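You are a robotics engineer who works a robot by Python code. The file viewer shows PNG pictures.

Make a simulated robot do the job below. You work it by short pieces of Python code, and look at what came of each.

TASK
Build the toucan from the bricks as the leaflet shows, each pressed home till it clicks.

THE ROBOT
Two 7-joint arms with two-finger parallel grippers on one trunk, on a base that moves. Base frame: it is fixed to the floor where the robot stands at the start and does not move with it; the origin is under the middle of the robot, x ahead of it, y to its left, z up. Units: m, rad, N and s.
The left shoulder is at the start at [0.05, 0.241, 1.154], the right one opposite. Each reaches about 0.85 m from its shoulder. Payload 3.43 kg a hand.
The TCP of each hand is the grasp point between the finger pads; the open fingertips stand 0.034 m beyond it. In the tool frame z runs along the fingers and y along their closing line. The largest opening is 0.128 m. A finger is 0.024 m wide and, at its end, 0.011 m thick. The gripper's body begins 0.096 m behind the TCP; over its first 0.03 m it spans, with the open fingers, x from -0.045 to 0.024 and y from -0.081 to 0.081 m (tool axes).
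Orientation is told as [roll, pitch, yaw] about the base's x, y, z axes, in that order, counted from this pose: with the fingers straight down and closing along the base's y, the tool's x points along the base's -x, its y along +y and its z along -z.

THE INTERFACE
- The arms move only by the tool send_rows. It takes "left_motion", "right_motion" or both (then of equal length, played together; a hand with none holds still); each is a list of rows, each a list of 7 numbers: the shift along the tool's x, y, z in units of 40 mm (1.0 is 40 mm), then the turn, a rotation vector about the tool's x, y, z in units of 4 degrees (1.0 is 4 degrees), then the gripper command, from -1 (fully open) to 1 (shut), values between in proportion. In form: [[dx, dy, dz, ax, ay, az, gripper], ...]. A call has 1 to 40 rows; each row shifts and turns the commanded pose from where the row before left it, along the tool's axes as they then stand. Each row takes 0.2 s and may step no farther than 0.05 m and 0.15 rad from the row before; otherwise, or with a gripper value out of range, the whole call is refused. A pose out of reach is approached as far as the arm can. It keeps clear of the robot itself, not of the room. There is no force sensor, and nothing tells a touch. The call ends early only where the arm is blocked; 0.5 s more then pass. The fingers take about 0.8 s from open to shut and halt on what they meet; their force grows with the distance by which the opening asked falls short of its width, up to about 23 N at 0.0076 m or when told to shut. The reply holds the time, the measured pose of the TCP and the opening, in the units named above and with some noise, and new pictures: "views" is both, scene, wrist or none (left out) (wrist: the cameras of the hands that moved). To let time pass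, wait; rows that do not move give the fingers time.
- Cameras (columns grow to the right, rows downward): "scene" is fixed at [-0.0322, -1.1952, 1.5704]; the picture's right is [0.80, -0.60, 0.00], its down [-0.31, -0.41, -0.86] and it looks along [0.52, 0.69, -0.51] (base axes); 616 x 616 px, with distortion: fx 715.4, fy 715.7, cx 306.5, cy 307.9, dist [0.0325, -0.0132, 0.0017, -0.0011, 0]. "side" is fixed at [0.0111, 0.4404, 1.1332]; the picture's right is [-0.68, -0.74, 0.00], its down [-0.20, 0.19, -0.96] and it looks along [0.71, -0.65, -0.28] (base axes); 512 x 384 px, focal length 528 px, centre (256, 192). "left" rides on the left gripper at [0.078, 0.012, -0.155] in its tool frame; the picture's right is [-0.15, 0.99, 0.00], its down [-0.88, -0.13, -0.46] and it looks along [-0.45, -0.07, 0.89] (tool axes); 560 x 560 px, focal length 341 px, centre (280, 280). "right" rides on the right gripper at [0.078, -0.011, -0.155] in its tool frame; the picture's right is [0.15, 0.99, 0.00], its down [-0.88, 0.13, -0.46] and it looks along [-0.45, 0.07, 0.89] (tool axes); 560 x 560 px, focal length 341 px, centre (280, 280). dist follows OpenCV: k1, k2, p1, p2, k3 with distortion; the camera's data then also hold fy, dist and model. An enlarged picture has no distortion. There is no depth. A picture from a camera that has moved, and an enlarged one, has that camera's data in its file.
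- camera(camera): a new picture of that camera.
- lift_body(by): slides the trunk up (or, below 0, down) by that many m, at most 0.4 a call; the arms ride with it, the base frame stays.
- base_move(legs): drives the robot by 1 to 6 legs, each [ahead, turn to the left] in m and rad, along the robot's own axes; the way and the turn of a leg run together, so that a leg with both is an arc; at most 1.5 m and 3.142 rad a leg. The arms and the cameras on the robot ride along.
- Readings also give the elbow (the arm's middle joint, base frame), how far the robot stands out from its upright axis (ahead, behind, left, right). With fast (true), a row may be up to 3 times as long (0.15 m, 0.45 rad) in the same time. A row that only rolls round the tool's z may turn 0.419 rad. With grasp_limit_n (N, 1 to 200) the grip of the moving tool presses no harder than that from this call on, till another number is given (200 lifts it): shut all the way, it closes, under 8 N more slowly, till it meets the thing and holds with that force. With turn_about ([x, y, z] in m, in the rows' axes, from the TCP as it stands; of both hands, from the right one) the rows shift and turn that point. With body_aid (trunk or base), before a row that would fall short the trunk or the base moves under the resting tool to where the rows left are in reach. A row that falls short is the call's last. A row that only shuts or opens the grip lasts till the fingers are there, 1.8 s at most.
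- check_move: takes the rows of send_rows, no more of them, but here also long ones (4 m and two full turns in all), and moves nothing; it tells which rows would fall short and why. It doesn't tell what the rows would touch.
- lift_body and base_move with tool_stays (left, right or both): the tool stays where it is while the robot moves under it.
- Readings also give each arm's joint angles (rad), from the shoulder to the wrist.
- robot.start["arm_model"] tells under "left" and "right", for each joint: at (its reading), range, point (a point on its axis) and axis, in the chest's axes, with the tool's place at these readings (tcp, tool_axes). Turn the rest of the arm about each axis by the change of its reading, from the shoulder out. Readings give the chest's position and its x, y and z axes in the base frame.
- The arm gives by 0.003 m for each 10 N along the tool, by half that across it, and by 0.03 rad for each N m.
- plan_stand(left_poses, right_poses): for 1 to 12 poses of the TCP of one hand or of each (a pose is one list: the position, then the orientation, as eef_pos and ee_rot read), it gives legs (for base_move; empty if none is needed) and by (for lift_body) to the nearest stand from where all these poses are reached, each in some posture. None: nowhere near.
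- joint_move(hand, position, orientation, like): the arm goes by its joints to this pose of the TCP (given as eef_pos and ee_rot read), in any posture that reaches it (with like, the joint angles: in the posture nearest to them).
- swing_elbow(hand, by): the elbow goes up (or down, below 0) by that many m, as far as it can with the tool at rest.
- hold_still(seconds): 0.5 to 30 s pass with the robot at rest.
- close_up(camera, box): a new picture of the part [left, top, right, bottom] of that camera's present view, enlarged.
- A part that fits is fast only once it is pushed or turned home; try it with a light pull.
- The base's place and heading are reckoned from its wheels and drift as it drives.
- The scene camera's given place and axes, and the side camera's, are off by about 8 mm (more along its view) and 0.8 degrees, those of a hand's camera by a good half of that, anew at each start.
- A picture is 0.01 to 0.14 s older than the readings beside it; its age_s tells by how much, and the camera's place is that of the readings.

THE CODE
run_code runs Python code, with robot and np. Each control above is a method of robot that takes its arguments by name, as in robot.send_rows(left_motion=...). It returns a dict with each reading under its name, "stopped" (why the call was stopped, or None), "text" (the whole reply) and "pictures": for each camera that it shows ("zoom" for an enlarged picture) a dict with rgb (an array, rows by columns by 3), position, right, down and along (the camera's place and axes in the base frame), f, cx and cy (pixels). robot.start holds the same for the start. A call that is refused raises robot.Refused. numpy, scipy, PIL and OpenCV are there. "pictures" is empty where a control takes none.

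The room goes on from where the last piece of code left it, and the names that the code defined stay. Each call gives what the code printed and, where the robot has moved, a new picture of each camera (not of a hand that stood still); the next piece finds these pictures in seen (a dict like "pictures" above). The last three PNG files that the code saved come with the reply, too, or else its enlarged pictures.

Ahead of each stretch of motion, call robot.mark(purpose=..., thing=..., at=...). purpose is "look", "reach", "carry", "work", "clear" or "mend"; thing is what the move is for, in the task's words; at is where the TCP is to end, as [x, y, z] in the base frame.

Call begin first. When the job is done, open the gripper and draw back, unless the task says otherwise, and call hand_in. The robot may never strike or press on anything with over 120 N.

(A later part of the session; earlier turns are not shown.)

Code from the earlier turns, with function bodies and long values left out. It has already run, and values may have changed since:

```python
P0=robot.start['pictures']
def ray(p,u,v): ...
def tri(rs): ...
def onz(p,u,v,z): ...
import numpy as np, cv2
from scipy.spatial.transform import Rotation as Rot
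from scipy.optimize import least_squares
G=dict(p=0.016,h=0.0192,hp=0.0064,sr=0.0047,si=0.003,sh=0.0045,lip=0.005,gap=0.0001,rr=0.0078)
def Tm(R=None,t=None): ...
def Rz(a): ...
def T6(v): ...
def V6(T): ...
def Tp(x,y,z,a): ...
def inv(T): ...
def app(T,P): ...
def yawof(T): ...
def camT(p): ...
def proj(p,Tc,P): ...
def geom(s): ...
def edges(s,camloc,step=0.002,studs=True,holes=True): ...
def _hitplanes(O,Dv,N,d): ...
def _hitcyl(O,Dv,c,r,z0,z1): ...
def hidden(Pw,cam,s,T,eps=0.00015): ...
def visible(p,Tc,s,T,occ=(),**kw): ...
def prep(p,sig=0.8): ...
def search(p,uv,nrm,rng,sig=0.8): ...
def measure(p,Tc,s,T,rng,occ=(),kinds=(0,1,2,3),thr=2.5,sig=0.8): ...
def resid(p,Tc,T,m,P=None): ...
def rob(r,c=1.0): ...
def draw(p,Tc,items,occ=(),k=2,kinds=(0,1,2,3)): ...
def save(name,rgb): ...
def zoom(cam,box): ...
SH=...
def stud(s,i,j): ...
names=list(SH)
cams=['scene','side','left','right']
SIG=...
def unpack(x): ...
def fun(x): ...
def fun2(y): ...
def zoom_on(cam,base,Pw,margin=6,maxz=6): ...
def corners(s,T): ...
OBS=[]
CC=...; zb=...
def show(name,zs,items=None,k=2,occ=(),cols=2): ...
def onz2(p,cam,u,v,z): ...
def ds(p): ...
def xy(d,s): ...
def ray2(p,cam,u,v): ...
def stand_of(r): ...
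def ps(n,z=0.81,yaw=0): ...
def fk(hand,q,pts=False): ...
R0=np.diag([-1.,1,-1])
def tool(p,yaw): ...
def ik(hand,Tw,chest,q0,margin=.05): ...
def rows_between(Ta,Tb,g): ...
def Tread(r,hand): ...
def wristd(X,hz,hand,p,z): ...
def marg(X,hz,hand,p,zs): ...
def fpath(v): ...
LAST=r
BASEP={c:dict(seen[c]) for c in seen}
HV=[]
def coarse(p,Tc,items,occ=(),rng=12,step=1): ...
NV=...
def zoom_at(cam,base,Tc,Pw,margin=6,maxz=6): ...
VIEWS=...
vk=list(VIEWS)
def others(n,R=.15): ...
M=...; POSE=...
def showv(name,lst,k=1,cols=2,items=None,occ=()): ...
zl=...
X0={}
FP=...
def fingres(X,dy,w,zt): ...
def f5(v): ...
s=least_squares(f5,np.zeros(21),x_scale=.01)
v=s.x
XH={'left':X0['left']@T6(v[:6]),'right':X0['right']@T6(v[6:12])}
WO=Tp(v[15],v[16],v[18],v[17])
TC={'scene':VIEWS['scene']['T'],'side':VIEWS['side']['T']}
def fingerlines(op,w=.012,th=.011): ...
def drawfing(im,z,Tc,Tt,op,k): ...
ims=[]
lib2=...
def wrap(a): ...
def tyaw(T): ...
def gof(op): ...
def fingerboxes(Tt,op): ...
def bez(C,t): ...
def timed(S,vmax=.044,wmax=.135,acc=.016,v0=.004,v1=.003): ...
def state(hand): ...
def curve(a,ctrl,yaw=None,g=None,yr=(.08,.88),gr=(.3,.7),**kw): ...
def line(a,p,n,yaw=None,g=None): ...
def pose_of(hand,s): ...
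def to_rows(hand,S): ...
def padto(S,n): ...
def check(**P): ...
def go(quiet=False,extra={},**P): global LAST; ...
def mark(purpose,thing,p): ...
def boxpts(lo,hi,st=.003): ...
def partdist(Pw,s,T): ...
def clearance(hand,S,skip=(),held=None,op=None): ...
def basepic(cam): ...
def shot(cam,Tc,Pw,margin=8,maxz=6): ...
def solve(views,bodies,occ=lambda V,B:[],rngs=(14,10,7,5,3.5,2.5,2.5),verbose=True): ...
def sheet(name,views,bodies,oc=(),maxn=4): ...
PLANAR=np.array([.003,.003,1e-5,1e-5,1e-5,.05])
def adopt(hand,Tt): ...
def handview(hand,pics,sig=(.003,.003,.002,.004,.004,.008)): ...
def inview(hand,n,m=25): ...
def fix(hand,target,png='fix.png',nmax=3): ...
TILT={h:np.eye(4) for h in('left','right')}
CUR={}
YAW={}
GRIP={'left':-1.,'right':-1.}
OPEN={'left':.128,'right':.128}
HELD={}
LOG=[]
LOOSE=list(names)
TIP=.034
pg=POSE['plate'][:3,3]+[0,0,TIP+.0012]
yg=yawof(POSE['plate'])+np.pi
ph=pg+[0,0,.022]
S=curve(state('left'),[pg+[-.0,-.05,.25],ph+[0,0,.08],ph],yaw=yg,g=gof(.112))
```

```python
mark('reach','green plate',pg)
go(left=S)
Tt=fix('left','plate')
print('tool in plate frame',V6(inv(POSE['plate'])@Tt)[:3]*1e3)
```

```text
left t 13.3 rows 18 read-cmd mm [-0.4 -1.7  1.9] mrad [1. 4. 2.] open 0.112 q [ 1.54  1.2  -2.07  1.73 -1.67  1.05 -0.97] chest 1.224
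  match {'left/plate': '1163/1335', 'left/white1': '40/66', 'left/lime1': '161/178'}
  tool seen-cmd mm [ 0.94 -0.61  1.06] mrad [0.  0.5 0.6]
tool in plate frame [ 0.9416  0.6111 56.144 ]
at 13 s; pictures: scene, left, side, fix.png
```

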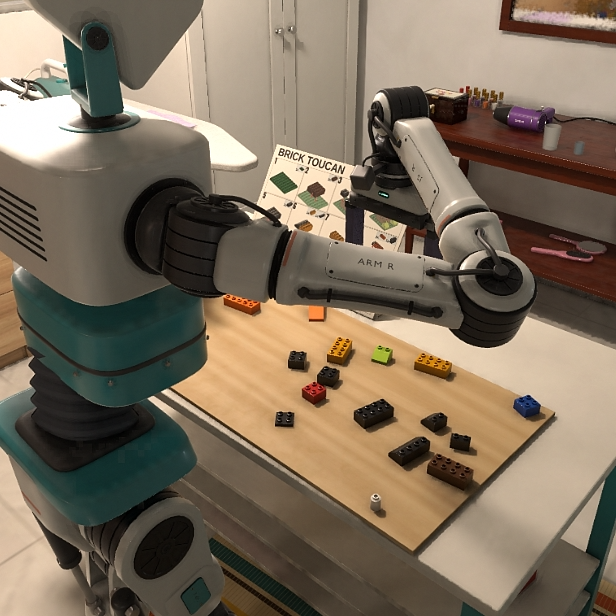

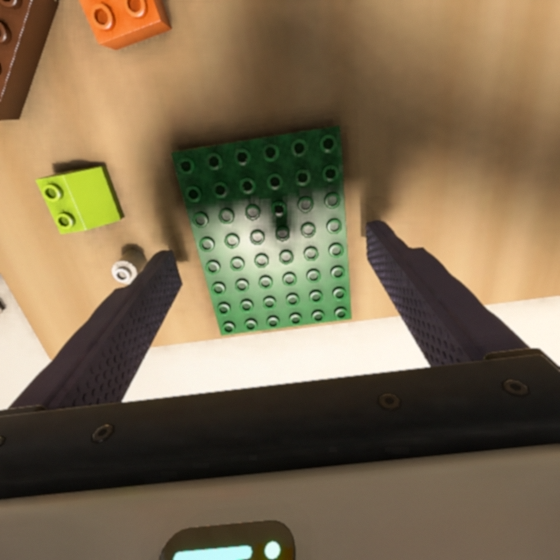

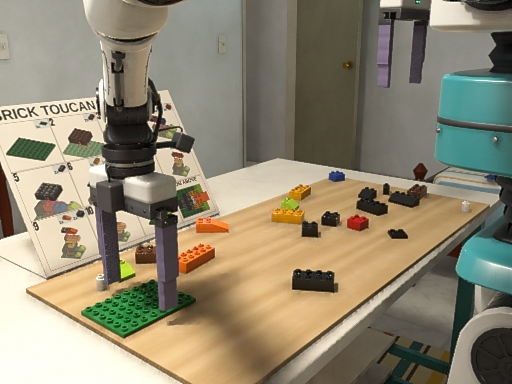

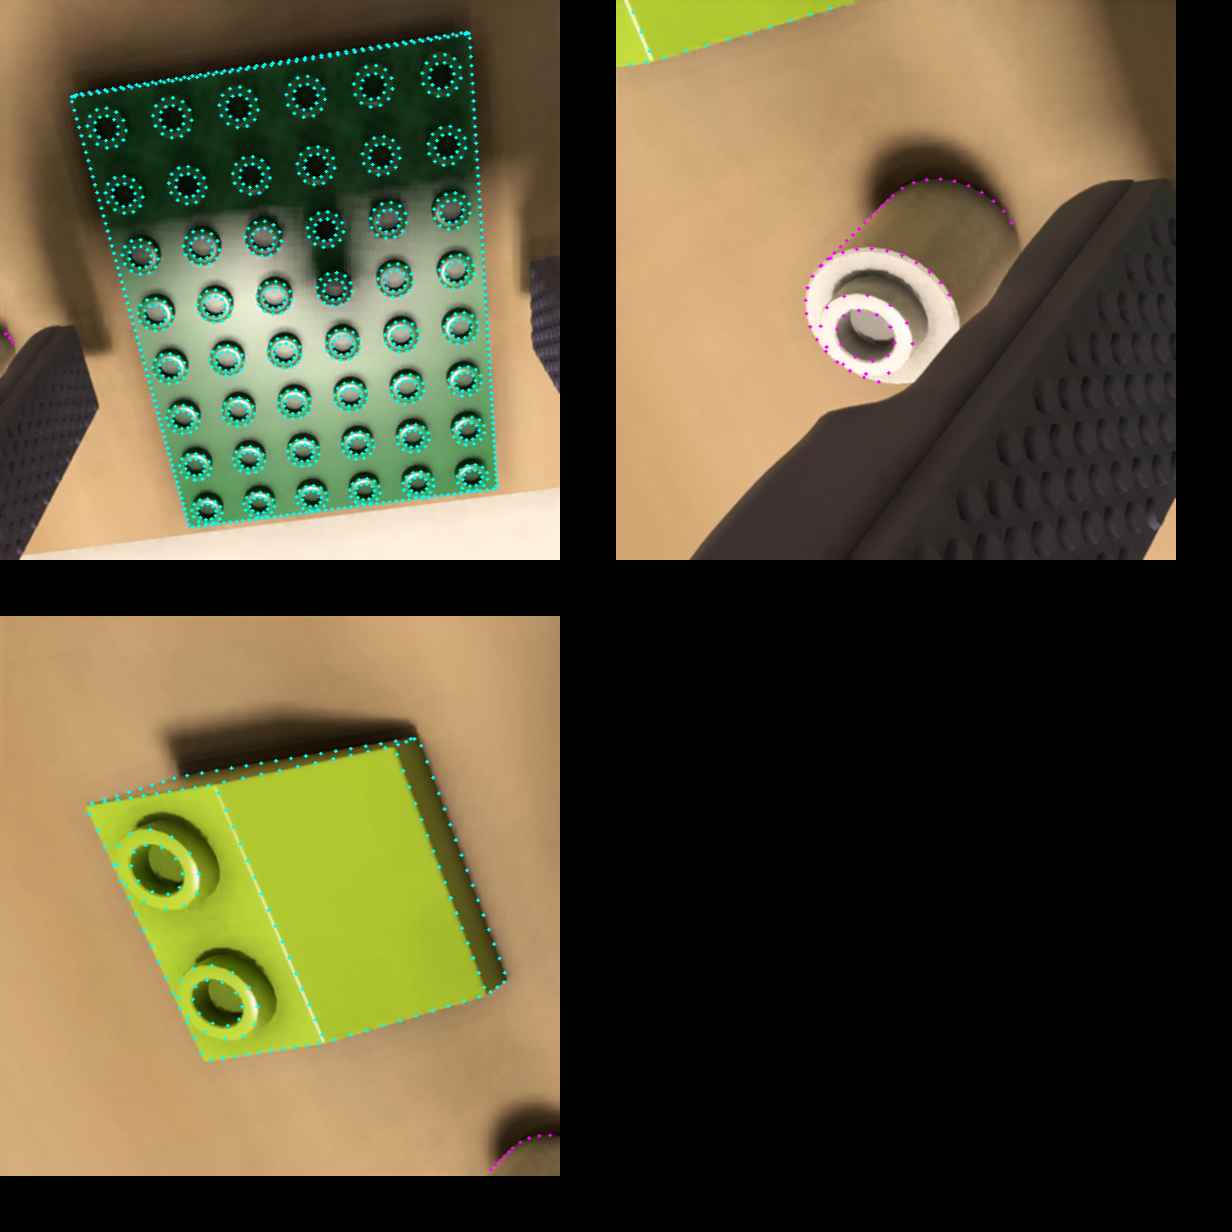

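```python
a=state('left')
S=curve(a,[[*pg[:2],a[2]-.008],pg+[0,0,.005],pg],yaw=yg)
go(left=np.vstack([S,S[-1:]]))
s_=state('left');s_[4]=1
go(left=np.array([s_]))
HELD['plate']=inv(CUR['left'])@POSE['plate']
SITE=Tp(*xy(.505,-.32),zb,yawof(POSE['plate']))
mark('carry','green plate',[*SITE[:2,3],pg[2]])
go(left=curve(state('left'),[pg+[0,0,.012]]))
z=shot('side',TC['side'],corners(SH['plate'],POSE['plate']));save('a1.png',cv2.resize(z['rgb'],None,fx=2,fy=2,interpolation=cv2.INTER_CUBIC))
```

```text
left t 14.1 rows 4 read-cmd mm [-2.3 -0.1  0. ] mrad [1. 4. 2.] open 0.112 q [ 1.53  1.16 -2.12  1.7  -1.67  0.98 -0.96] chest 1.2238
left t 15.3 rows 1 read-cmd mm [-2.1 -0.2 -0.1] mrad [1. 4. 2.] open 0.0949 q [ 1.53  1.16 -2.12  1.7  -1.67  0.98 -0.96] chest 1.2238
left t 16.1 rows 2 read-cmd mm [-1.5 -0.1  0.5] mrad [1. 4. 2.] open 0.0949 q [ 1.55  1.18 -2.11  1.72 -1.67  1.02 -0.96] chest 1.2238
at 16 s; pictures: scene, left, side, a1.png
```

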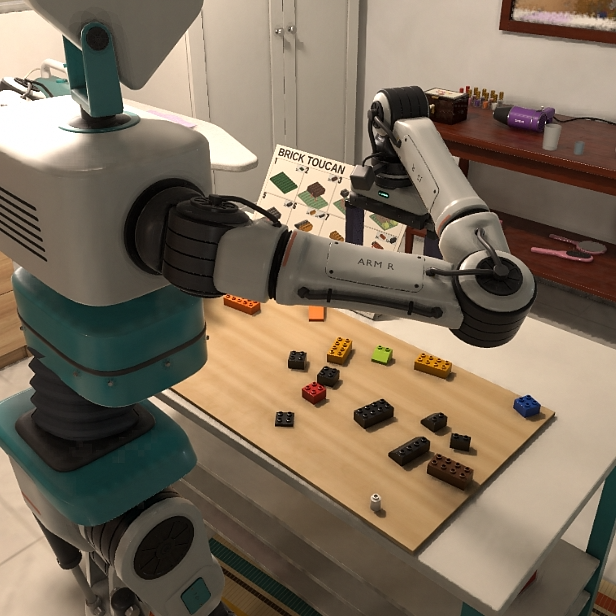

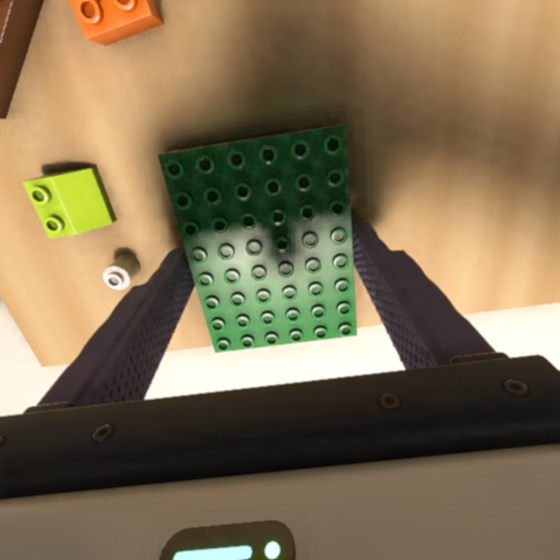

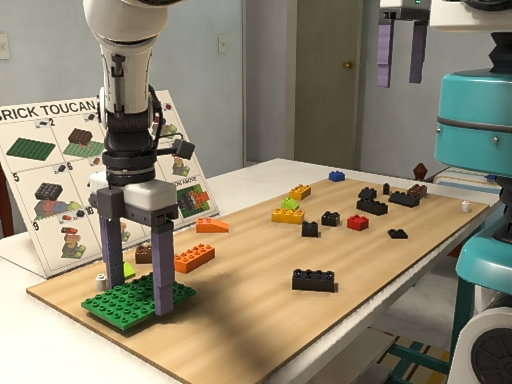

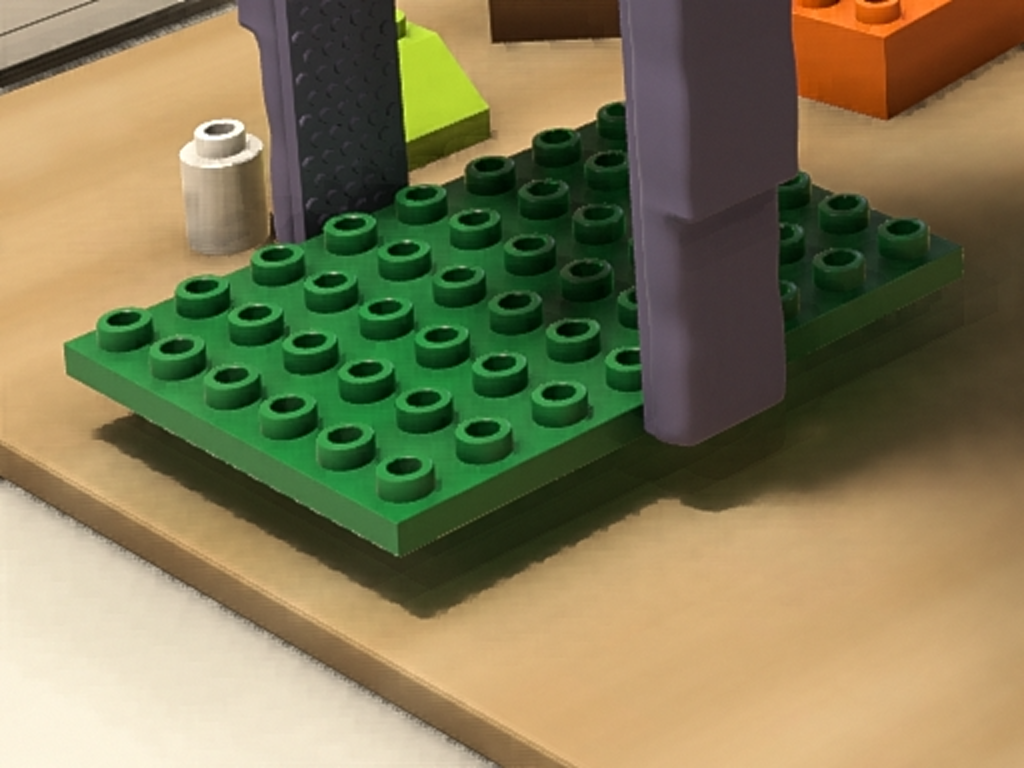

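```python
a=state('left');pe=np.r_[SITE[:2,3],pg[2]]
S=curve(a,[a[:3]+[0,0,.05],a[:3]+[-.03,-.1,.04],pe+[0,.03,.085],pe+[0,0,.06],pe+[0,0,.03],pe+[0,0,.0002]])
c=clearance('left',S,held='plate',op=.095);print(len(S),check(left=S),c)
if min([v[0] for v in c.values()]+[99])>6:
    go(left=S)
    def meas_struct(hand,cams=('side','scene'),png='m.png',sig=PLANAR):
        Pw=np.vstack([corners(SH[n],MODEL@SLOT[n]) for n in BUILT])
        V={c:dict(T=TC[c],pics=[(shot(c,TC[c],Pw,5),['model'])],rs=.7) for c in cams}
        if hand: V[hand]=handview(hand,[(shot(hand,CUR[hand]@XH[hand],Pw),['model'])])
        B={'model':dict(T=MODEL.copy(),parts=[(SH[n],SLOT[n]) for n in BUILT],sig=sig)}
        oc=lambda V,B:sum([fingerboxes(V[h]['T']@inv(XH[h]) if h in V else CUR[h],OPEN[h]) for h in('left','right')],[])
        solve(V,B,oc);sheet(png,V,B,oc(V,B));print('  model moved',(V6(inv(MODEL)@B['model']['T'])*1e3).round(2))
        return V,B
    BUILT=['plate'];SLOT={'plate':np.eye(4)};MODEL=SITE.copy()
    V,B=meas_struct('left',sig=np.array([.003,.003,.003,.02,.02,.02]))
    print(V6(inv(CUR['left'])@V['left']['T']@inv(XH['left']))*1e3)
```

```text
13 every row is in reach {}
left t 19.1 rows 13 read-cmd mm [-0.5  0.9  0.1] mrad [ 3. -2.  2.] open 0.0949 q [ 1.36  0.34 -2.01  1.99 -1.98  1.2   0.23] chest 1.2249
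  match {'side/model': '1038/1166', 'scene/model': '1058/1141', 'left/model': '1103/1322'}
  model moved [ 0.98 -1.36  1.29 -1.5   2.99  0.57]
[ 0.4265  1.2675 -0.624   0.1108 -0.1038 -0.6212]
at 19 s; pictures: scene, left, side, m.png
```

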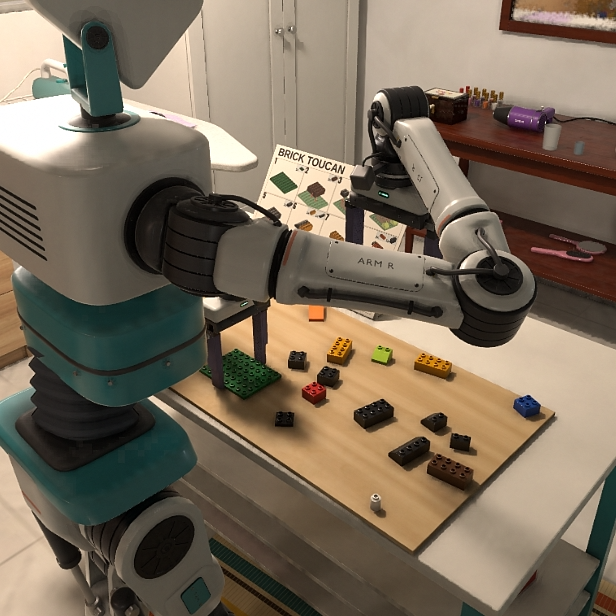

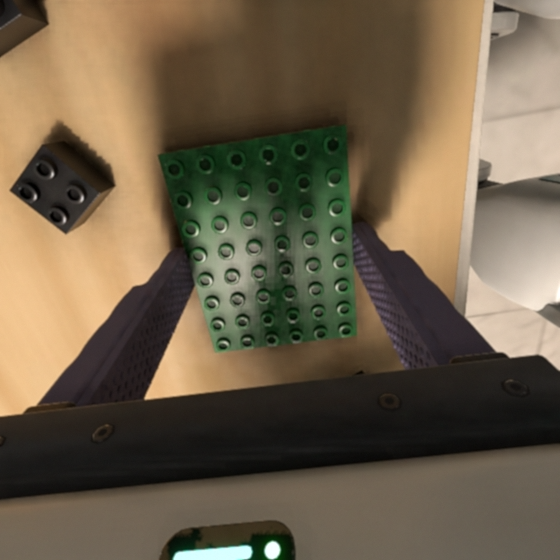

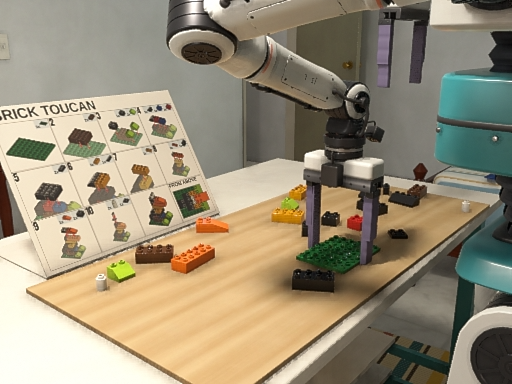

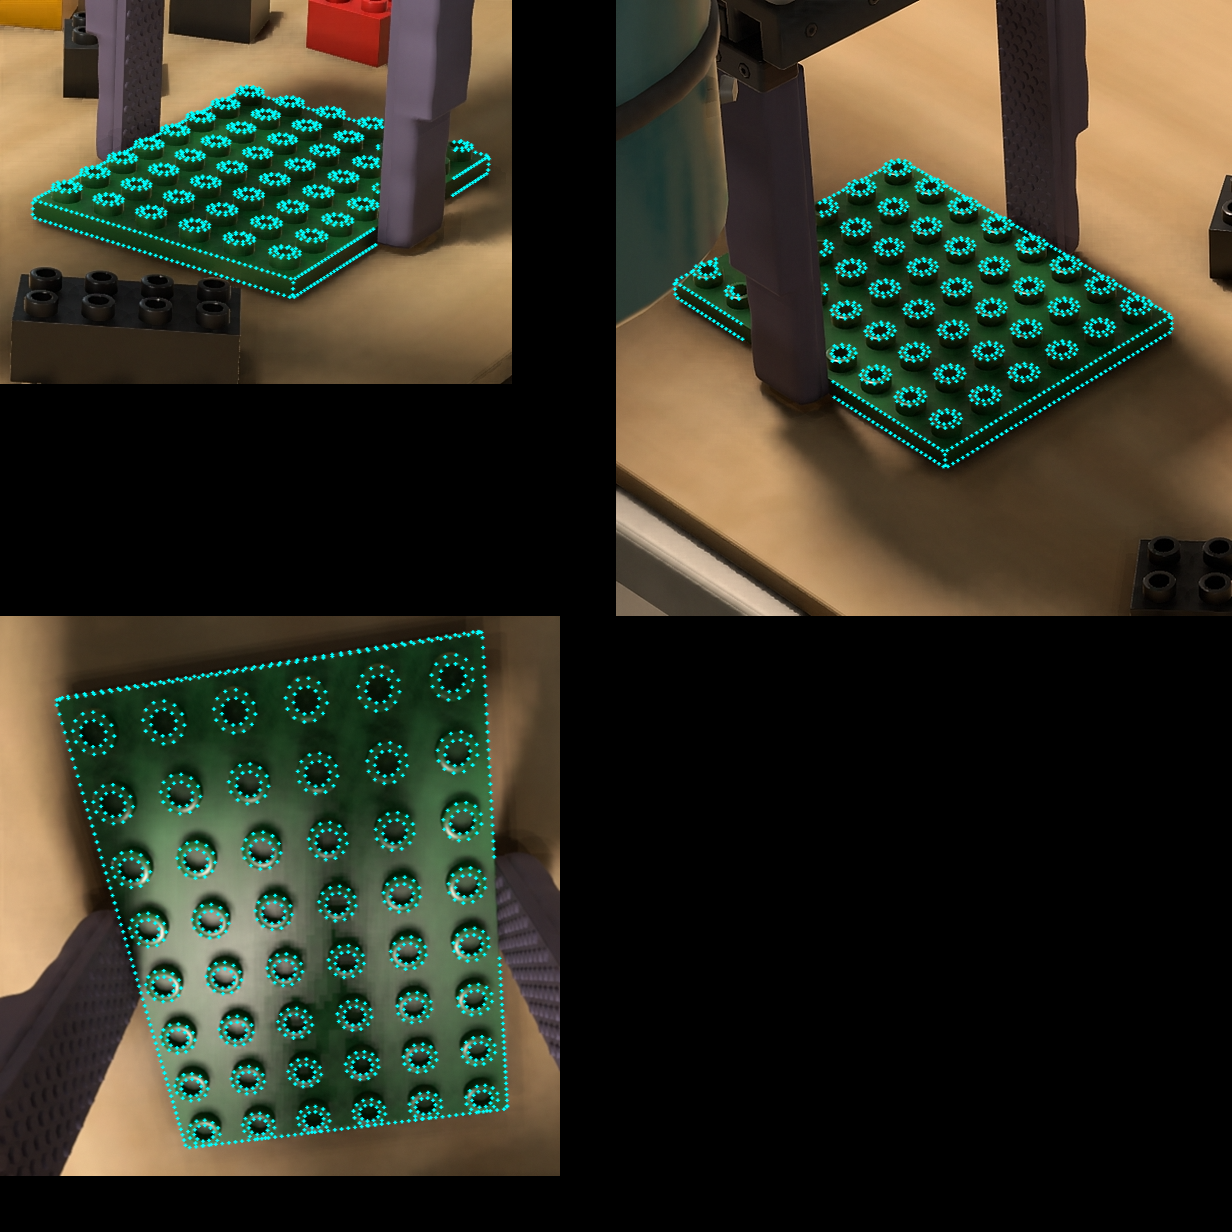

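```python
adopt('left',V['left']['T']@inv(XH['left']));Tm_=B['model']['T'];MODEL=Tp(*Tm_[:2,3],zb,yawof(Tm_))
a=state('left')
go(left=line(a,a[:3]-[0,0,.0014],1))
mark('clear','green plate',a[:3])
s_=state('left');s_[4]=gof(.110);go(left=np.array([s_]))
LOOSE.remove('plate');HP=.0064;HL=.0192
def slot(u0,u1,v0,v1,layer,yaw,dz=0): return Tp(((u0+u1+1)/2-4)*.016,((v0+v1+1)/2-3)*.016,HP+layer*HL+dz,np.radians(yaw))
def setslots():
    SLOT.update(brown1=slot(2,3,1,4,0,90),brown2=slot(4,5,1,4,0,90),bk22a=slot(0,1,2,3,0,0),lime1=slot(6,7,4,5,0,0),lime2=slot(6,7,0,1,0,0),
     bksl2=slot(0,1,2,3,1,180),red=slot(2,3,2,3,1,0),blue=slot(4,5,2,3,1,0),bk24a=slot(2,3,1,4,2,90),bk24b=slot(4,5,1,4,2,90),
     bksl4=slot(2,3,1,4,3,180),yela=slot(4,5,1,4,3,90),yelb=slot(3,6,2,3,4,0),bk12=slot(3,3,2,3,5,0),or25=slot(4,8,2,3,5,0),
     bk22b=slot(3,4,2,3,6,0),orsl=slot(5,8,2,3,6,0),bkpl=slot(3,4,2,3,7,0),white1=slot(4,4,3,3,7,0,HP),white2=slot(4,4,2,2,7,0,HP))
setslots()
def setmodel(T):
    global MODEL
    MODEL=Tp(*T[:2,3],zb,yawof(T))
    for n in BUILT: POSE[n]=MODEL@SLOT[n]
setmodel(MODEL)
lib3=r'''
def arc(a,p,yaw,g,up,down,**kw):
    p=np.array(p);z=np.array([0,0,1.])
    return curve(a,[a[:3]+z*up*.65,a[:3]+z*up,p+z*down,p+z*down*.65,p],yaw=yaw,g=g,**kw)
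def width(n,gy):
    prof,b,h,_=geom(SH[n]);return 2*(b if abs(np.sin(gy))<.5 else prof[1,0])
def plan_pick(hand,n,yaw_near,axis,tip=.0075,off=(0,0),extra=.014):
    """axis: 0 closes along the part's y, 90 along its x"""
    y0=yawof(POSE[n])+np.radians(axis);k=np.round((np.radians(yaw_near)-y0)/np.pi);yaw=y0+k*np.pi
    if SH[n][2]=='round': yaw=np.radians(yaw_near);POSE[n]=Tp(*POSE[n][:3,3],yaw);axis=0
    return dict(n=n,hand=hand,p=app(POSE[n],[*off,tip+TIP]),yaw=yaw,g=gof(width(n,np.radians(axis))+extra),w=width(n,np.radians(axis)))
def grasp(K):
    hand,n=K['hand'],K['n'];a=state(hand);e=K['p']-a[:3]
    if np.linalg.norm(e)>.004:
        S=curve(a,[[*K['p'][:2],a[2]-.3*(a[2]-K['p'][2])],K['p']+[0,0,.003],K['p']],yaw=K['yaw'],g=K['g']);go(quiet=True,**{hand:S})
    elif np.linalg.norm(e)>.0016: go(quiet=True,**{hand:line(a,K['p'],1,yaw=K['yaw'])})
    s_=state(hand);s_[4]=1;go(**{hand:np.array([s_])})
    H=inv(CUR[hand])@POSE[n];dy=wrap(K['yaw']-YAW[hand])
    H=Tm(H[:3,:3]@Rz(-dy),H[:3,3]);H[1,3]=0 if K.get('centre',True) else H[1,3];HELD[n]=H;LOOSE.remove(n)
def seat_state(hand,n,yaw_near,Tslot=None):
    """tool place and yaw that put the held part on its slot"""
    Ts=MODEL@SLOT[n] if Tslot is None else Tslot;best=None
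    nx,ny,kind,_=SH[n];syms=[0] if kind=='slope' else [0,1,2,3] if nx==ny else [0,2]
    for k in syms:
        Tt=Ts@Tm(Rz(k*np.pi/2))@inv(HELD[n]);y=yaw_near+wrap(tyaw(Tt)-yaw_near)
        if best is None or abs(y-yaw_near)<abs(best[0]-yaw_near): best=(y,k)
    y,k=best
    if kind=='round': y=yaw_near;k=0
    if k: SLOT[n]=SLOT[n]@Tm(Rz(k*np.pi/2))
    p=Ts[:3,3]-(tool([0,0,0],y)@TILT[hand]@HELD[n])[:3,3]
    return p,y
def meas(hand,n,cams=('side','scene'),png='m.png',msig=PLANAR,hsig=(.002,.001,.002,.02,.04,.02),Tb=None,near=None,rngs=(14,10,7,5,3.5,2.5,2.5),Tmod=None):
    Tb=CUR[hand]@HELD[n] if Tb is None else Tb;Tmod=MODEL if Tmod is None else Tmod
    Pb=corners(SH[n],Tb);Pm=np.vstack([corners(SH[k],Tmod@SLOT[k]) for k in BUILT]);Pn=np.vstack([Pb,Pb-[0,0,.03]]);Pn[:,2]=np.maximum(Pn[:,2],zb)
    V={hand:handview(hand,[(shot(hand,CUR[hand]@XH[hand],Pb,14),['held','model']),(shot(hand,CUR[hand]@XH[hand],np.vstack([Pm,Pb])),['model'])])}
    for c in cams:
        V[c]=dict(T=TC[c],pics=[(shot(c,TC[c],Pn,5),['held','model'])],rs=.6)
        if c=='side' : V[c]['pics'].append((shot(c,TC[c],corners(SH['plate'],Tmod),5),['model']))
    B={'model':dict(T=Tmod.copy(),parts=[(SH[k],SLOT[k]) for k in BUILT],sig=np.array(msig)),'held':dict(T=Tb.copy(),parts=[(SH[n],np.eye(4))],sig=np.array(hsig)*[1,1,1,1,1,1e-3 if SH[n][2]=='round' else 1]+[.002,.002,.001,0,0,0])}
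    oc=lambda V,B:sum([fingerboxes(V[h]['T']@inv(XH[h]) if h in V else CUR[h],OPEN[h]) for h in('left','right')],[])+[(SH[k],POSE[k]) for k in LOOSE if np.linalg.norm(POSE[k][:2,3]-MODEL[:2,3])<.17]
    solve(V,B,oc,rngs)
    sheet(png,{k:dict(T=v['T'],pics=v['pics'][:2 if k==hand else 1]) for k,v in V.items()},B,oc(V,B))
    Tt=V[hand]['T']@inv(XH[hand]);Tb2=B['held']['T'];Tm2=B['model']['T']
    rel=V6(inv(Tp(*SLOT[n][:3,3],0))@inv(Tm2)@Tb2@Tm(SLOT[n][:3,:3].T))
    print('  model moved',(V6(inv(MODEL)@Tm2)*1e3).round(2),'\n  part on slot (u,v,z mm; mrad)',(rel*1e3).round(2),'sd',(B['held']['sd']*1e3).round(2),'\n  slip in hand',(V6(inv(Tt)@Tb2@inv(HELD[n]))*1e3).round(1),'origin',((inv(Tt)@Tb2)[:3,3]*1e3).round(2))
    return dict(Tt=Tt,Tb=Tb2,Tm=Tm2,rel=rel,V=V,B=B)
'''
open('lib3.py','w').write(lib3);exec(lib3)
K=plan_pick('left','brown1',140,90,extra=.012)
S=arc(state('left'),K['p'],K['yaw'],K['g'],.06,.075,yr=(.2,.8),gr=(.25,.6))
print(len(S),check(left=S),clearance('left',S))
```

```text
tool seen-cmd mm [ 0.43  1.27 -0.62] mrad [ 0.1 -0.1 -0.6]
left t 19.6 rows 1 read-cmd mm [-1.1 -0.8 -0.1] mrad [1. 5. 1.] open 0.0949 q [ 1.36  0.34 -2.01  1.98 -1.98  1.2   0.23] chest 1.2249
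left t 20.2 rows 1 read-cmd mm [-1.2 -1.1  0.4] mrad [1. 3. 1.] open 0.1094 q [ 1.36  0.34 -2.01  1.98 -1.98  1.2   0.23] chest 1.2249
13 every row is in reach {'plate': (7.3, 0), 'brown1': (5.2, 11), 'or25': (3.4, 11)}
at 20 s; pictures: scene, left, side
```

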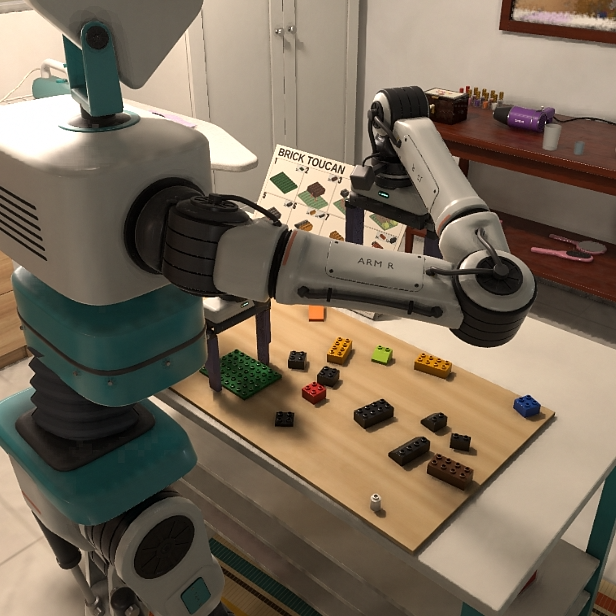

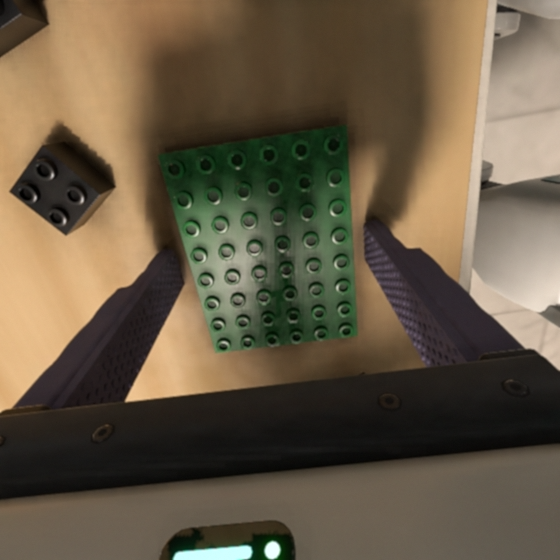

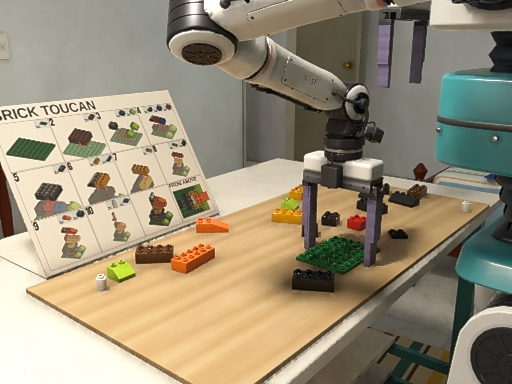

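```python
S=arc(state('left'),K['p']+[0,0,.021],K['yaw'],K['g'],.06,.045,yr=(.2,.85),gr=(.25,.6))
c=clearance('left',S);print(c)
mark('reach','brown brick',K['p'])
go(left=S)
Tt=fix('left','brown1')
```

```text
{'plate': (7.4, 0), 'or25': (8.8, 13), 'brown1': (10.6, 13)}
left t 23.4 rows 13 read-cmd mm [ 2.  -4.7 -0.8] mrad [-4. -2.  0.] open 0.0758 q [ 1.46  0.68 -1.9   1.28 -1.54  1.16 -0.11] chest 1.2236
  match {'left/brown1': '236/321', 'left/lime1': '143/183'}
  tool seen-cmd mm [ 2.47 -3.47 -0.52] mrad [-1.  -3.  -3.4]
at 23 s; pictures: scene, left, side, fix.png
```

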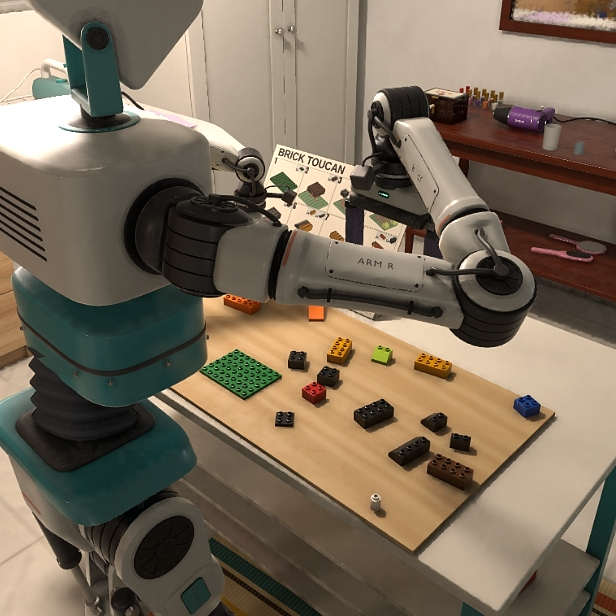

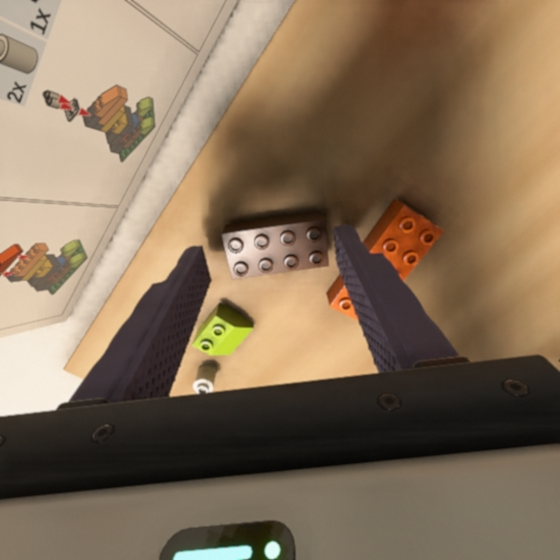

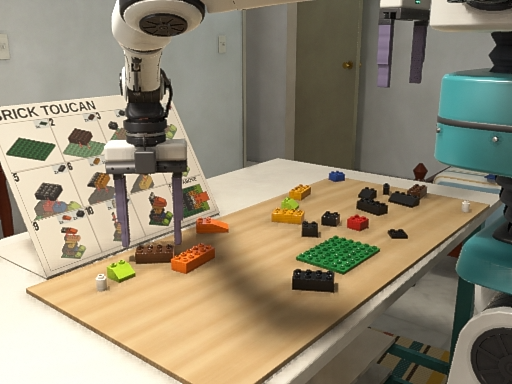

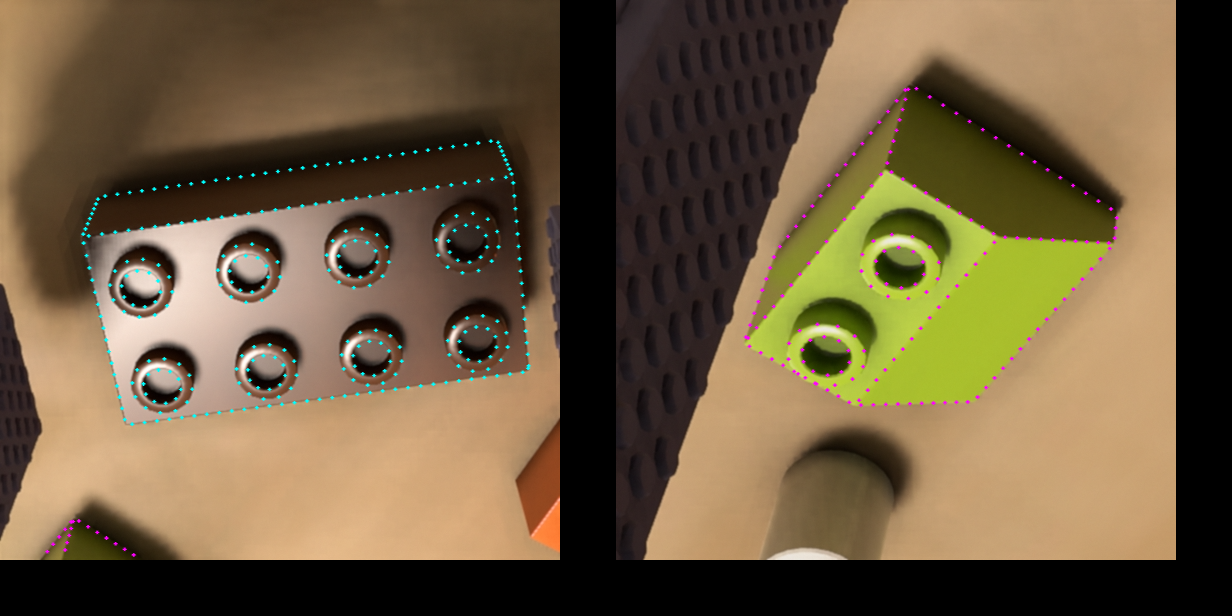

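```python
Tt=fix('left','brown1')
r=robot.check_move(left_motion=[[0,0,0,0,0,0,GRIP['left']]]);print(r['text'])
```

```text
match {'left/brown1': '227/321', 'left/lime1': '146/183'}
  tool seen-cmd mm [ 0.02 -0.02 -0.02] mrad [-1.2 -3.  -0.3]
every row is in reach
at 23 s; pictures: scene, side, fix.png
```

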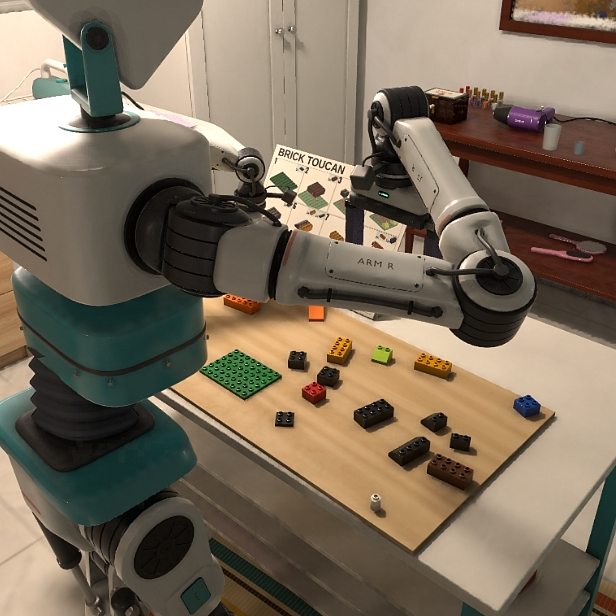

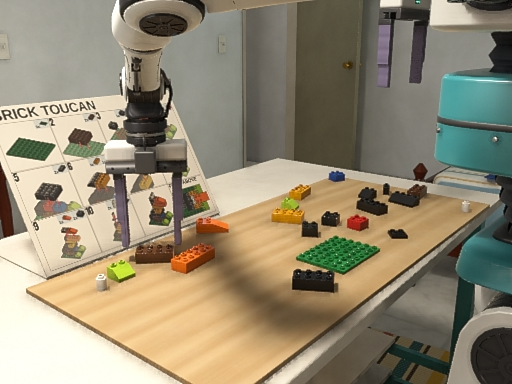

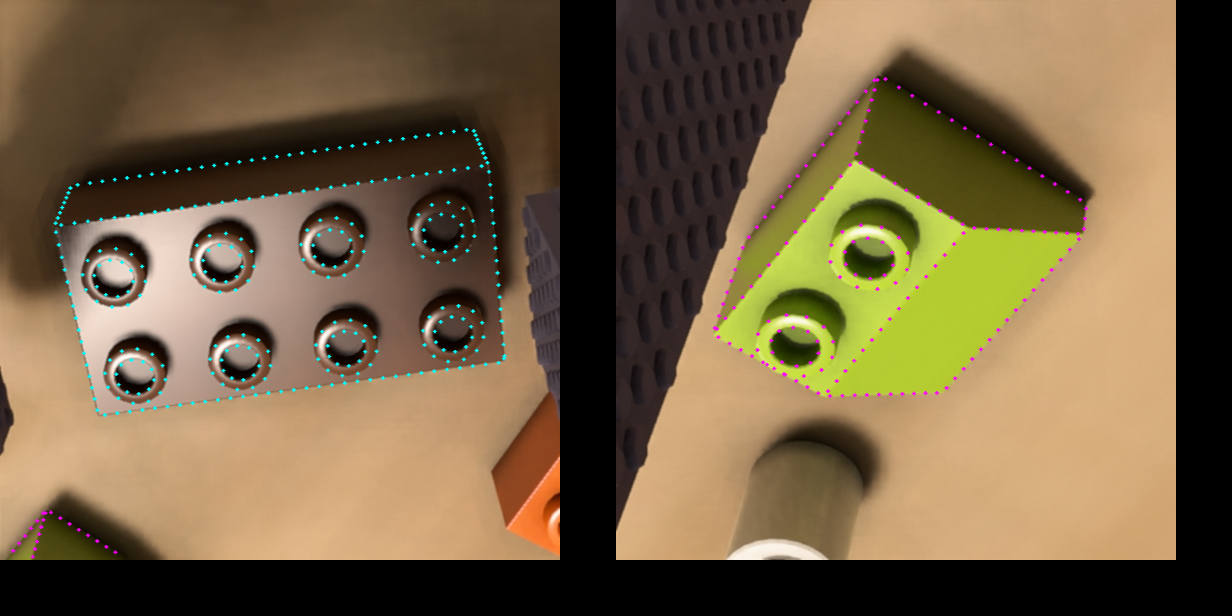

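```python
a=state('left')
S=curve(a,[[*K['p'][:2],a[2]-.004],[*K['p'][:2],a[2]-.008],K['p']],yaw=K['yaw'],yr=(0,.5),vmax=.012);go(left=S)
Tt=fix('left','brown1')
if np.linalg.norm(K['p']-state('left')[:3])<.003:
    grasp(K);print(V6(HELD['brown1'])[:3]*1e3)
```

```text
left t 24.3 rows 3 read-cmd mm [-2.4  0.4  0.4] mrad [-4. -4.  8.] open 0.0758 q [ 1.41  0.68 -1.91  1.28 -1.56  1.12 -0.11] chest 1.2236
  match {'left/brown1': '221/321', 'left/lime1': '119/159'}
  tool seen-cmd mm [-1.15  0.88 -1.79] mrad [-0.9 -2.4  5.4]
left t 26.0 rows 1 read-cmd mm [-1.1 -0.7  1.5] mrad [ 2. -1.  0.] open 0.0631 q [ 1.41  0.67 -1.91  1.27 -1.56  1.11 -0.11] chest 1.2236
[ 0.   0.  41.5]
at 26 s; pictures: scene, left, side, fix.png
```

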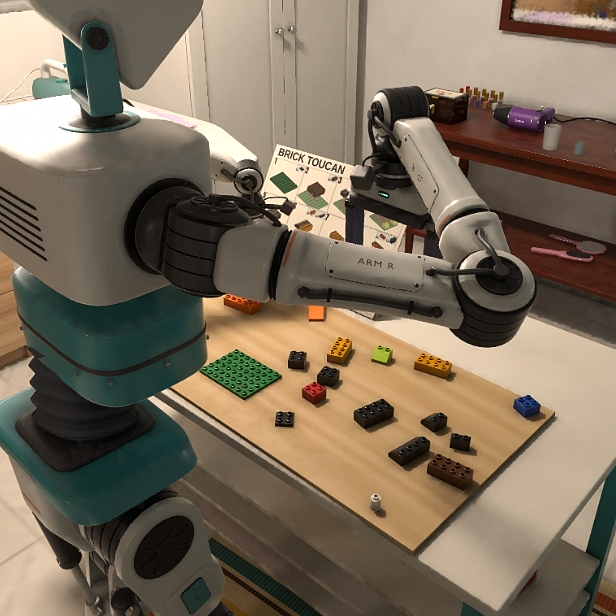

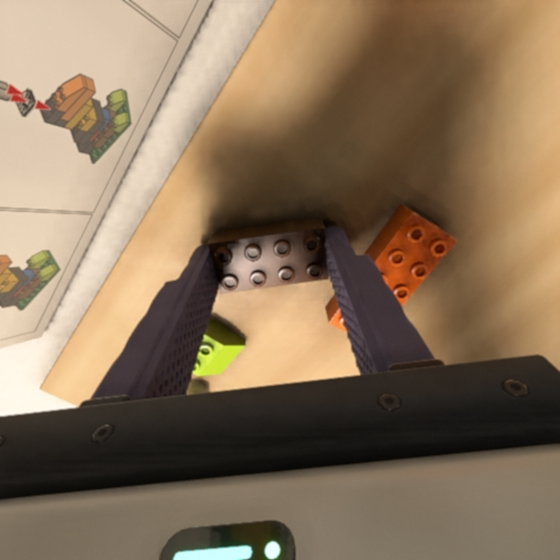

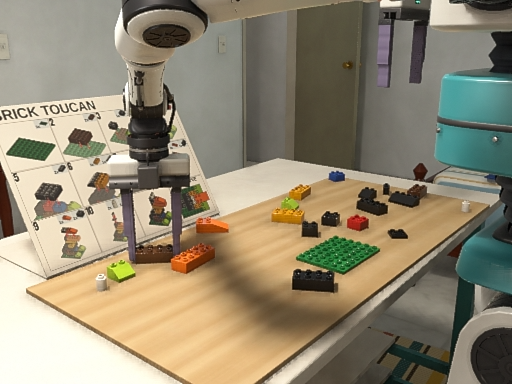

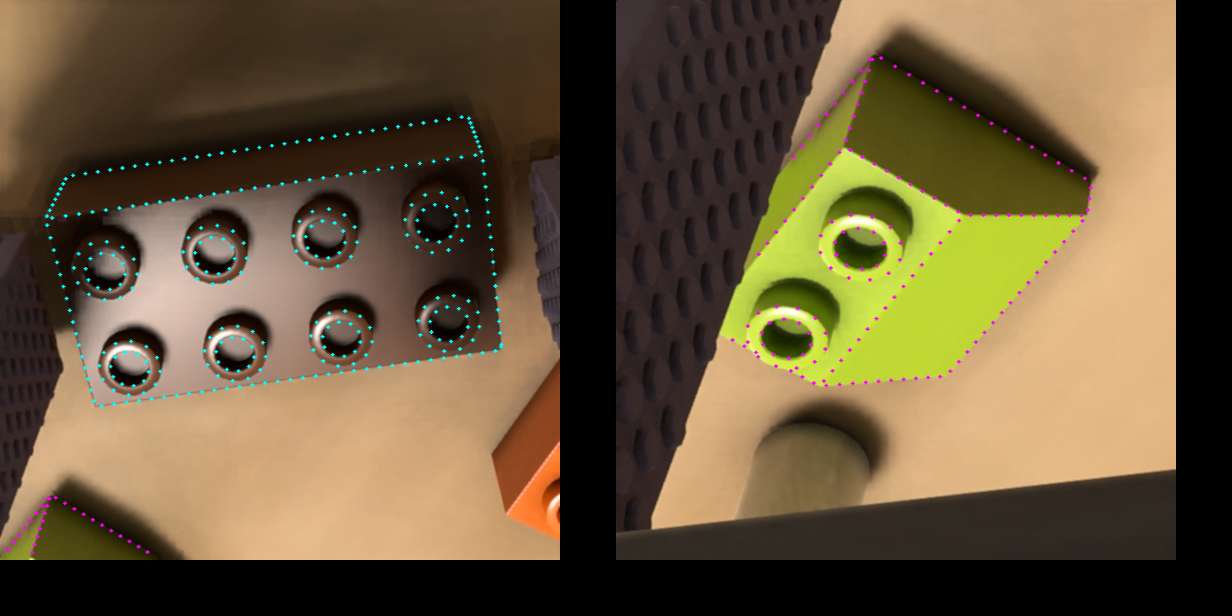

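```python
PY={'left':yawof(MODEL)+np.pi,'right':yawof(MODEL)}
def carry(hand,n,thing,up=.06,down=.04,hov=.013,off=(0,0),yaw_near=None,minc=3,other=None,**kw):
    p,y=seat_state(hand,n,PY[hand] if yaw_near is None else yaw_near)
    ph=p+[0,0,hov]+MODEL[:3,:3]@[*off,0];a=state(hand)
    S=arc(a,ph+[0,0,.004],y,1,up,down,**{**dict(yr=(.15,.85)),**kw});S=np.vstack([S,line(S[-1],ph,1)])
    c=clearance(hand,S,held=n,op=OPEN[hand]);ck=check(**{hand:S},**(other or {}));print(len(S),ck,c,'turn',round(np.degrees(y-a[3])))
    bad={k:v for k,v in c.items() if v[0]<minc and not(k in BUILT and v[1]>=len(S)-4 and v[0]>.8)}
    if 'every row' not in ck or bad: raise RuntimeError(f'not clear {bad}')
    mark('carry',thing,p);go(**{hand:S},**(other or {}))
carry('left','brown1','brown brick')
Mz=meas('left','brown1')
```

```text
13 every row is in reach {'or25': (7.1, 1), 'plate': (8.8, 13)} turn -46
left t 29.0 rows 13 read-cmd mm [-3.6  0.7  0.5] mrad [3. 3. 6.] open 0.0625 q [ 1.41  0.41 -1.99  2.07 -1.95  1.23  0.23] chest 1.2255
  match {'left/model': '951/1241', 'left/held': '225/300', 'side/model': '1423/1653', 'side/held': '212/255', 'scene/model': '914/998', 'scene/held': '233/255'}
  model moved [ 0.49  0.57 -0.    0.    0.   -0.25] 
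  part on slot (u,v,z mm; mrad) [-0.01 -2.89 14.38  1.42 -6.26 -5.72] sd [0.13 0.14 0.1  5.51 4.72 3.64] 
  slip in hand [ 1.1  0.2 -2.7  0.7  6.5  3.4] origin [ 1.36  0.12 38.82]
at 29 s; pictures: scene, left, side, m.png
```

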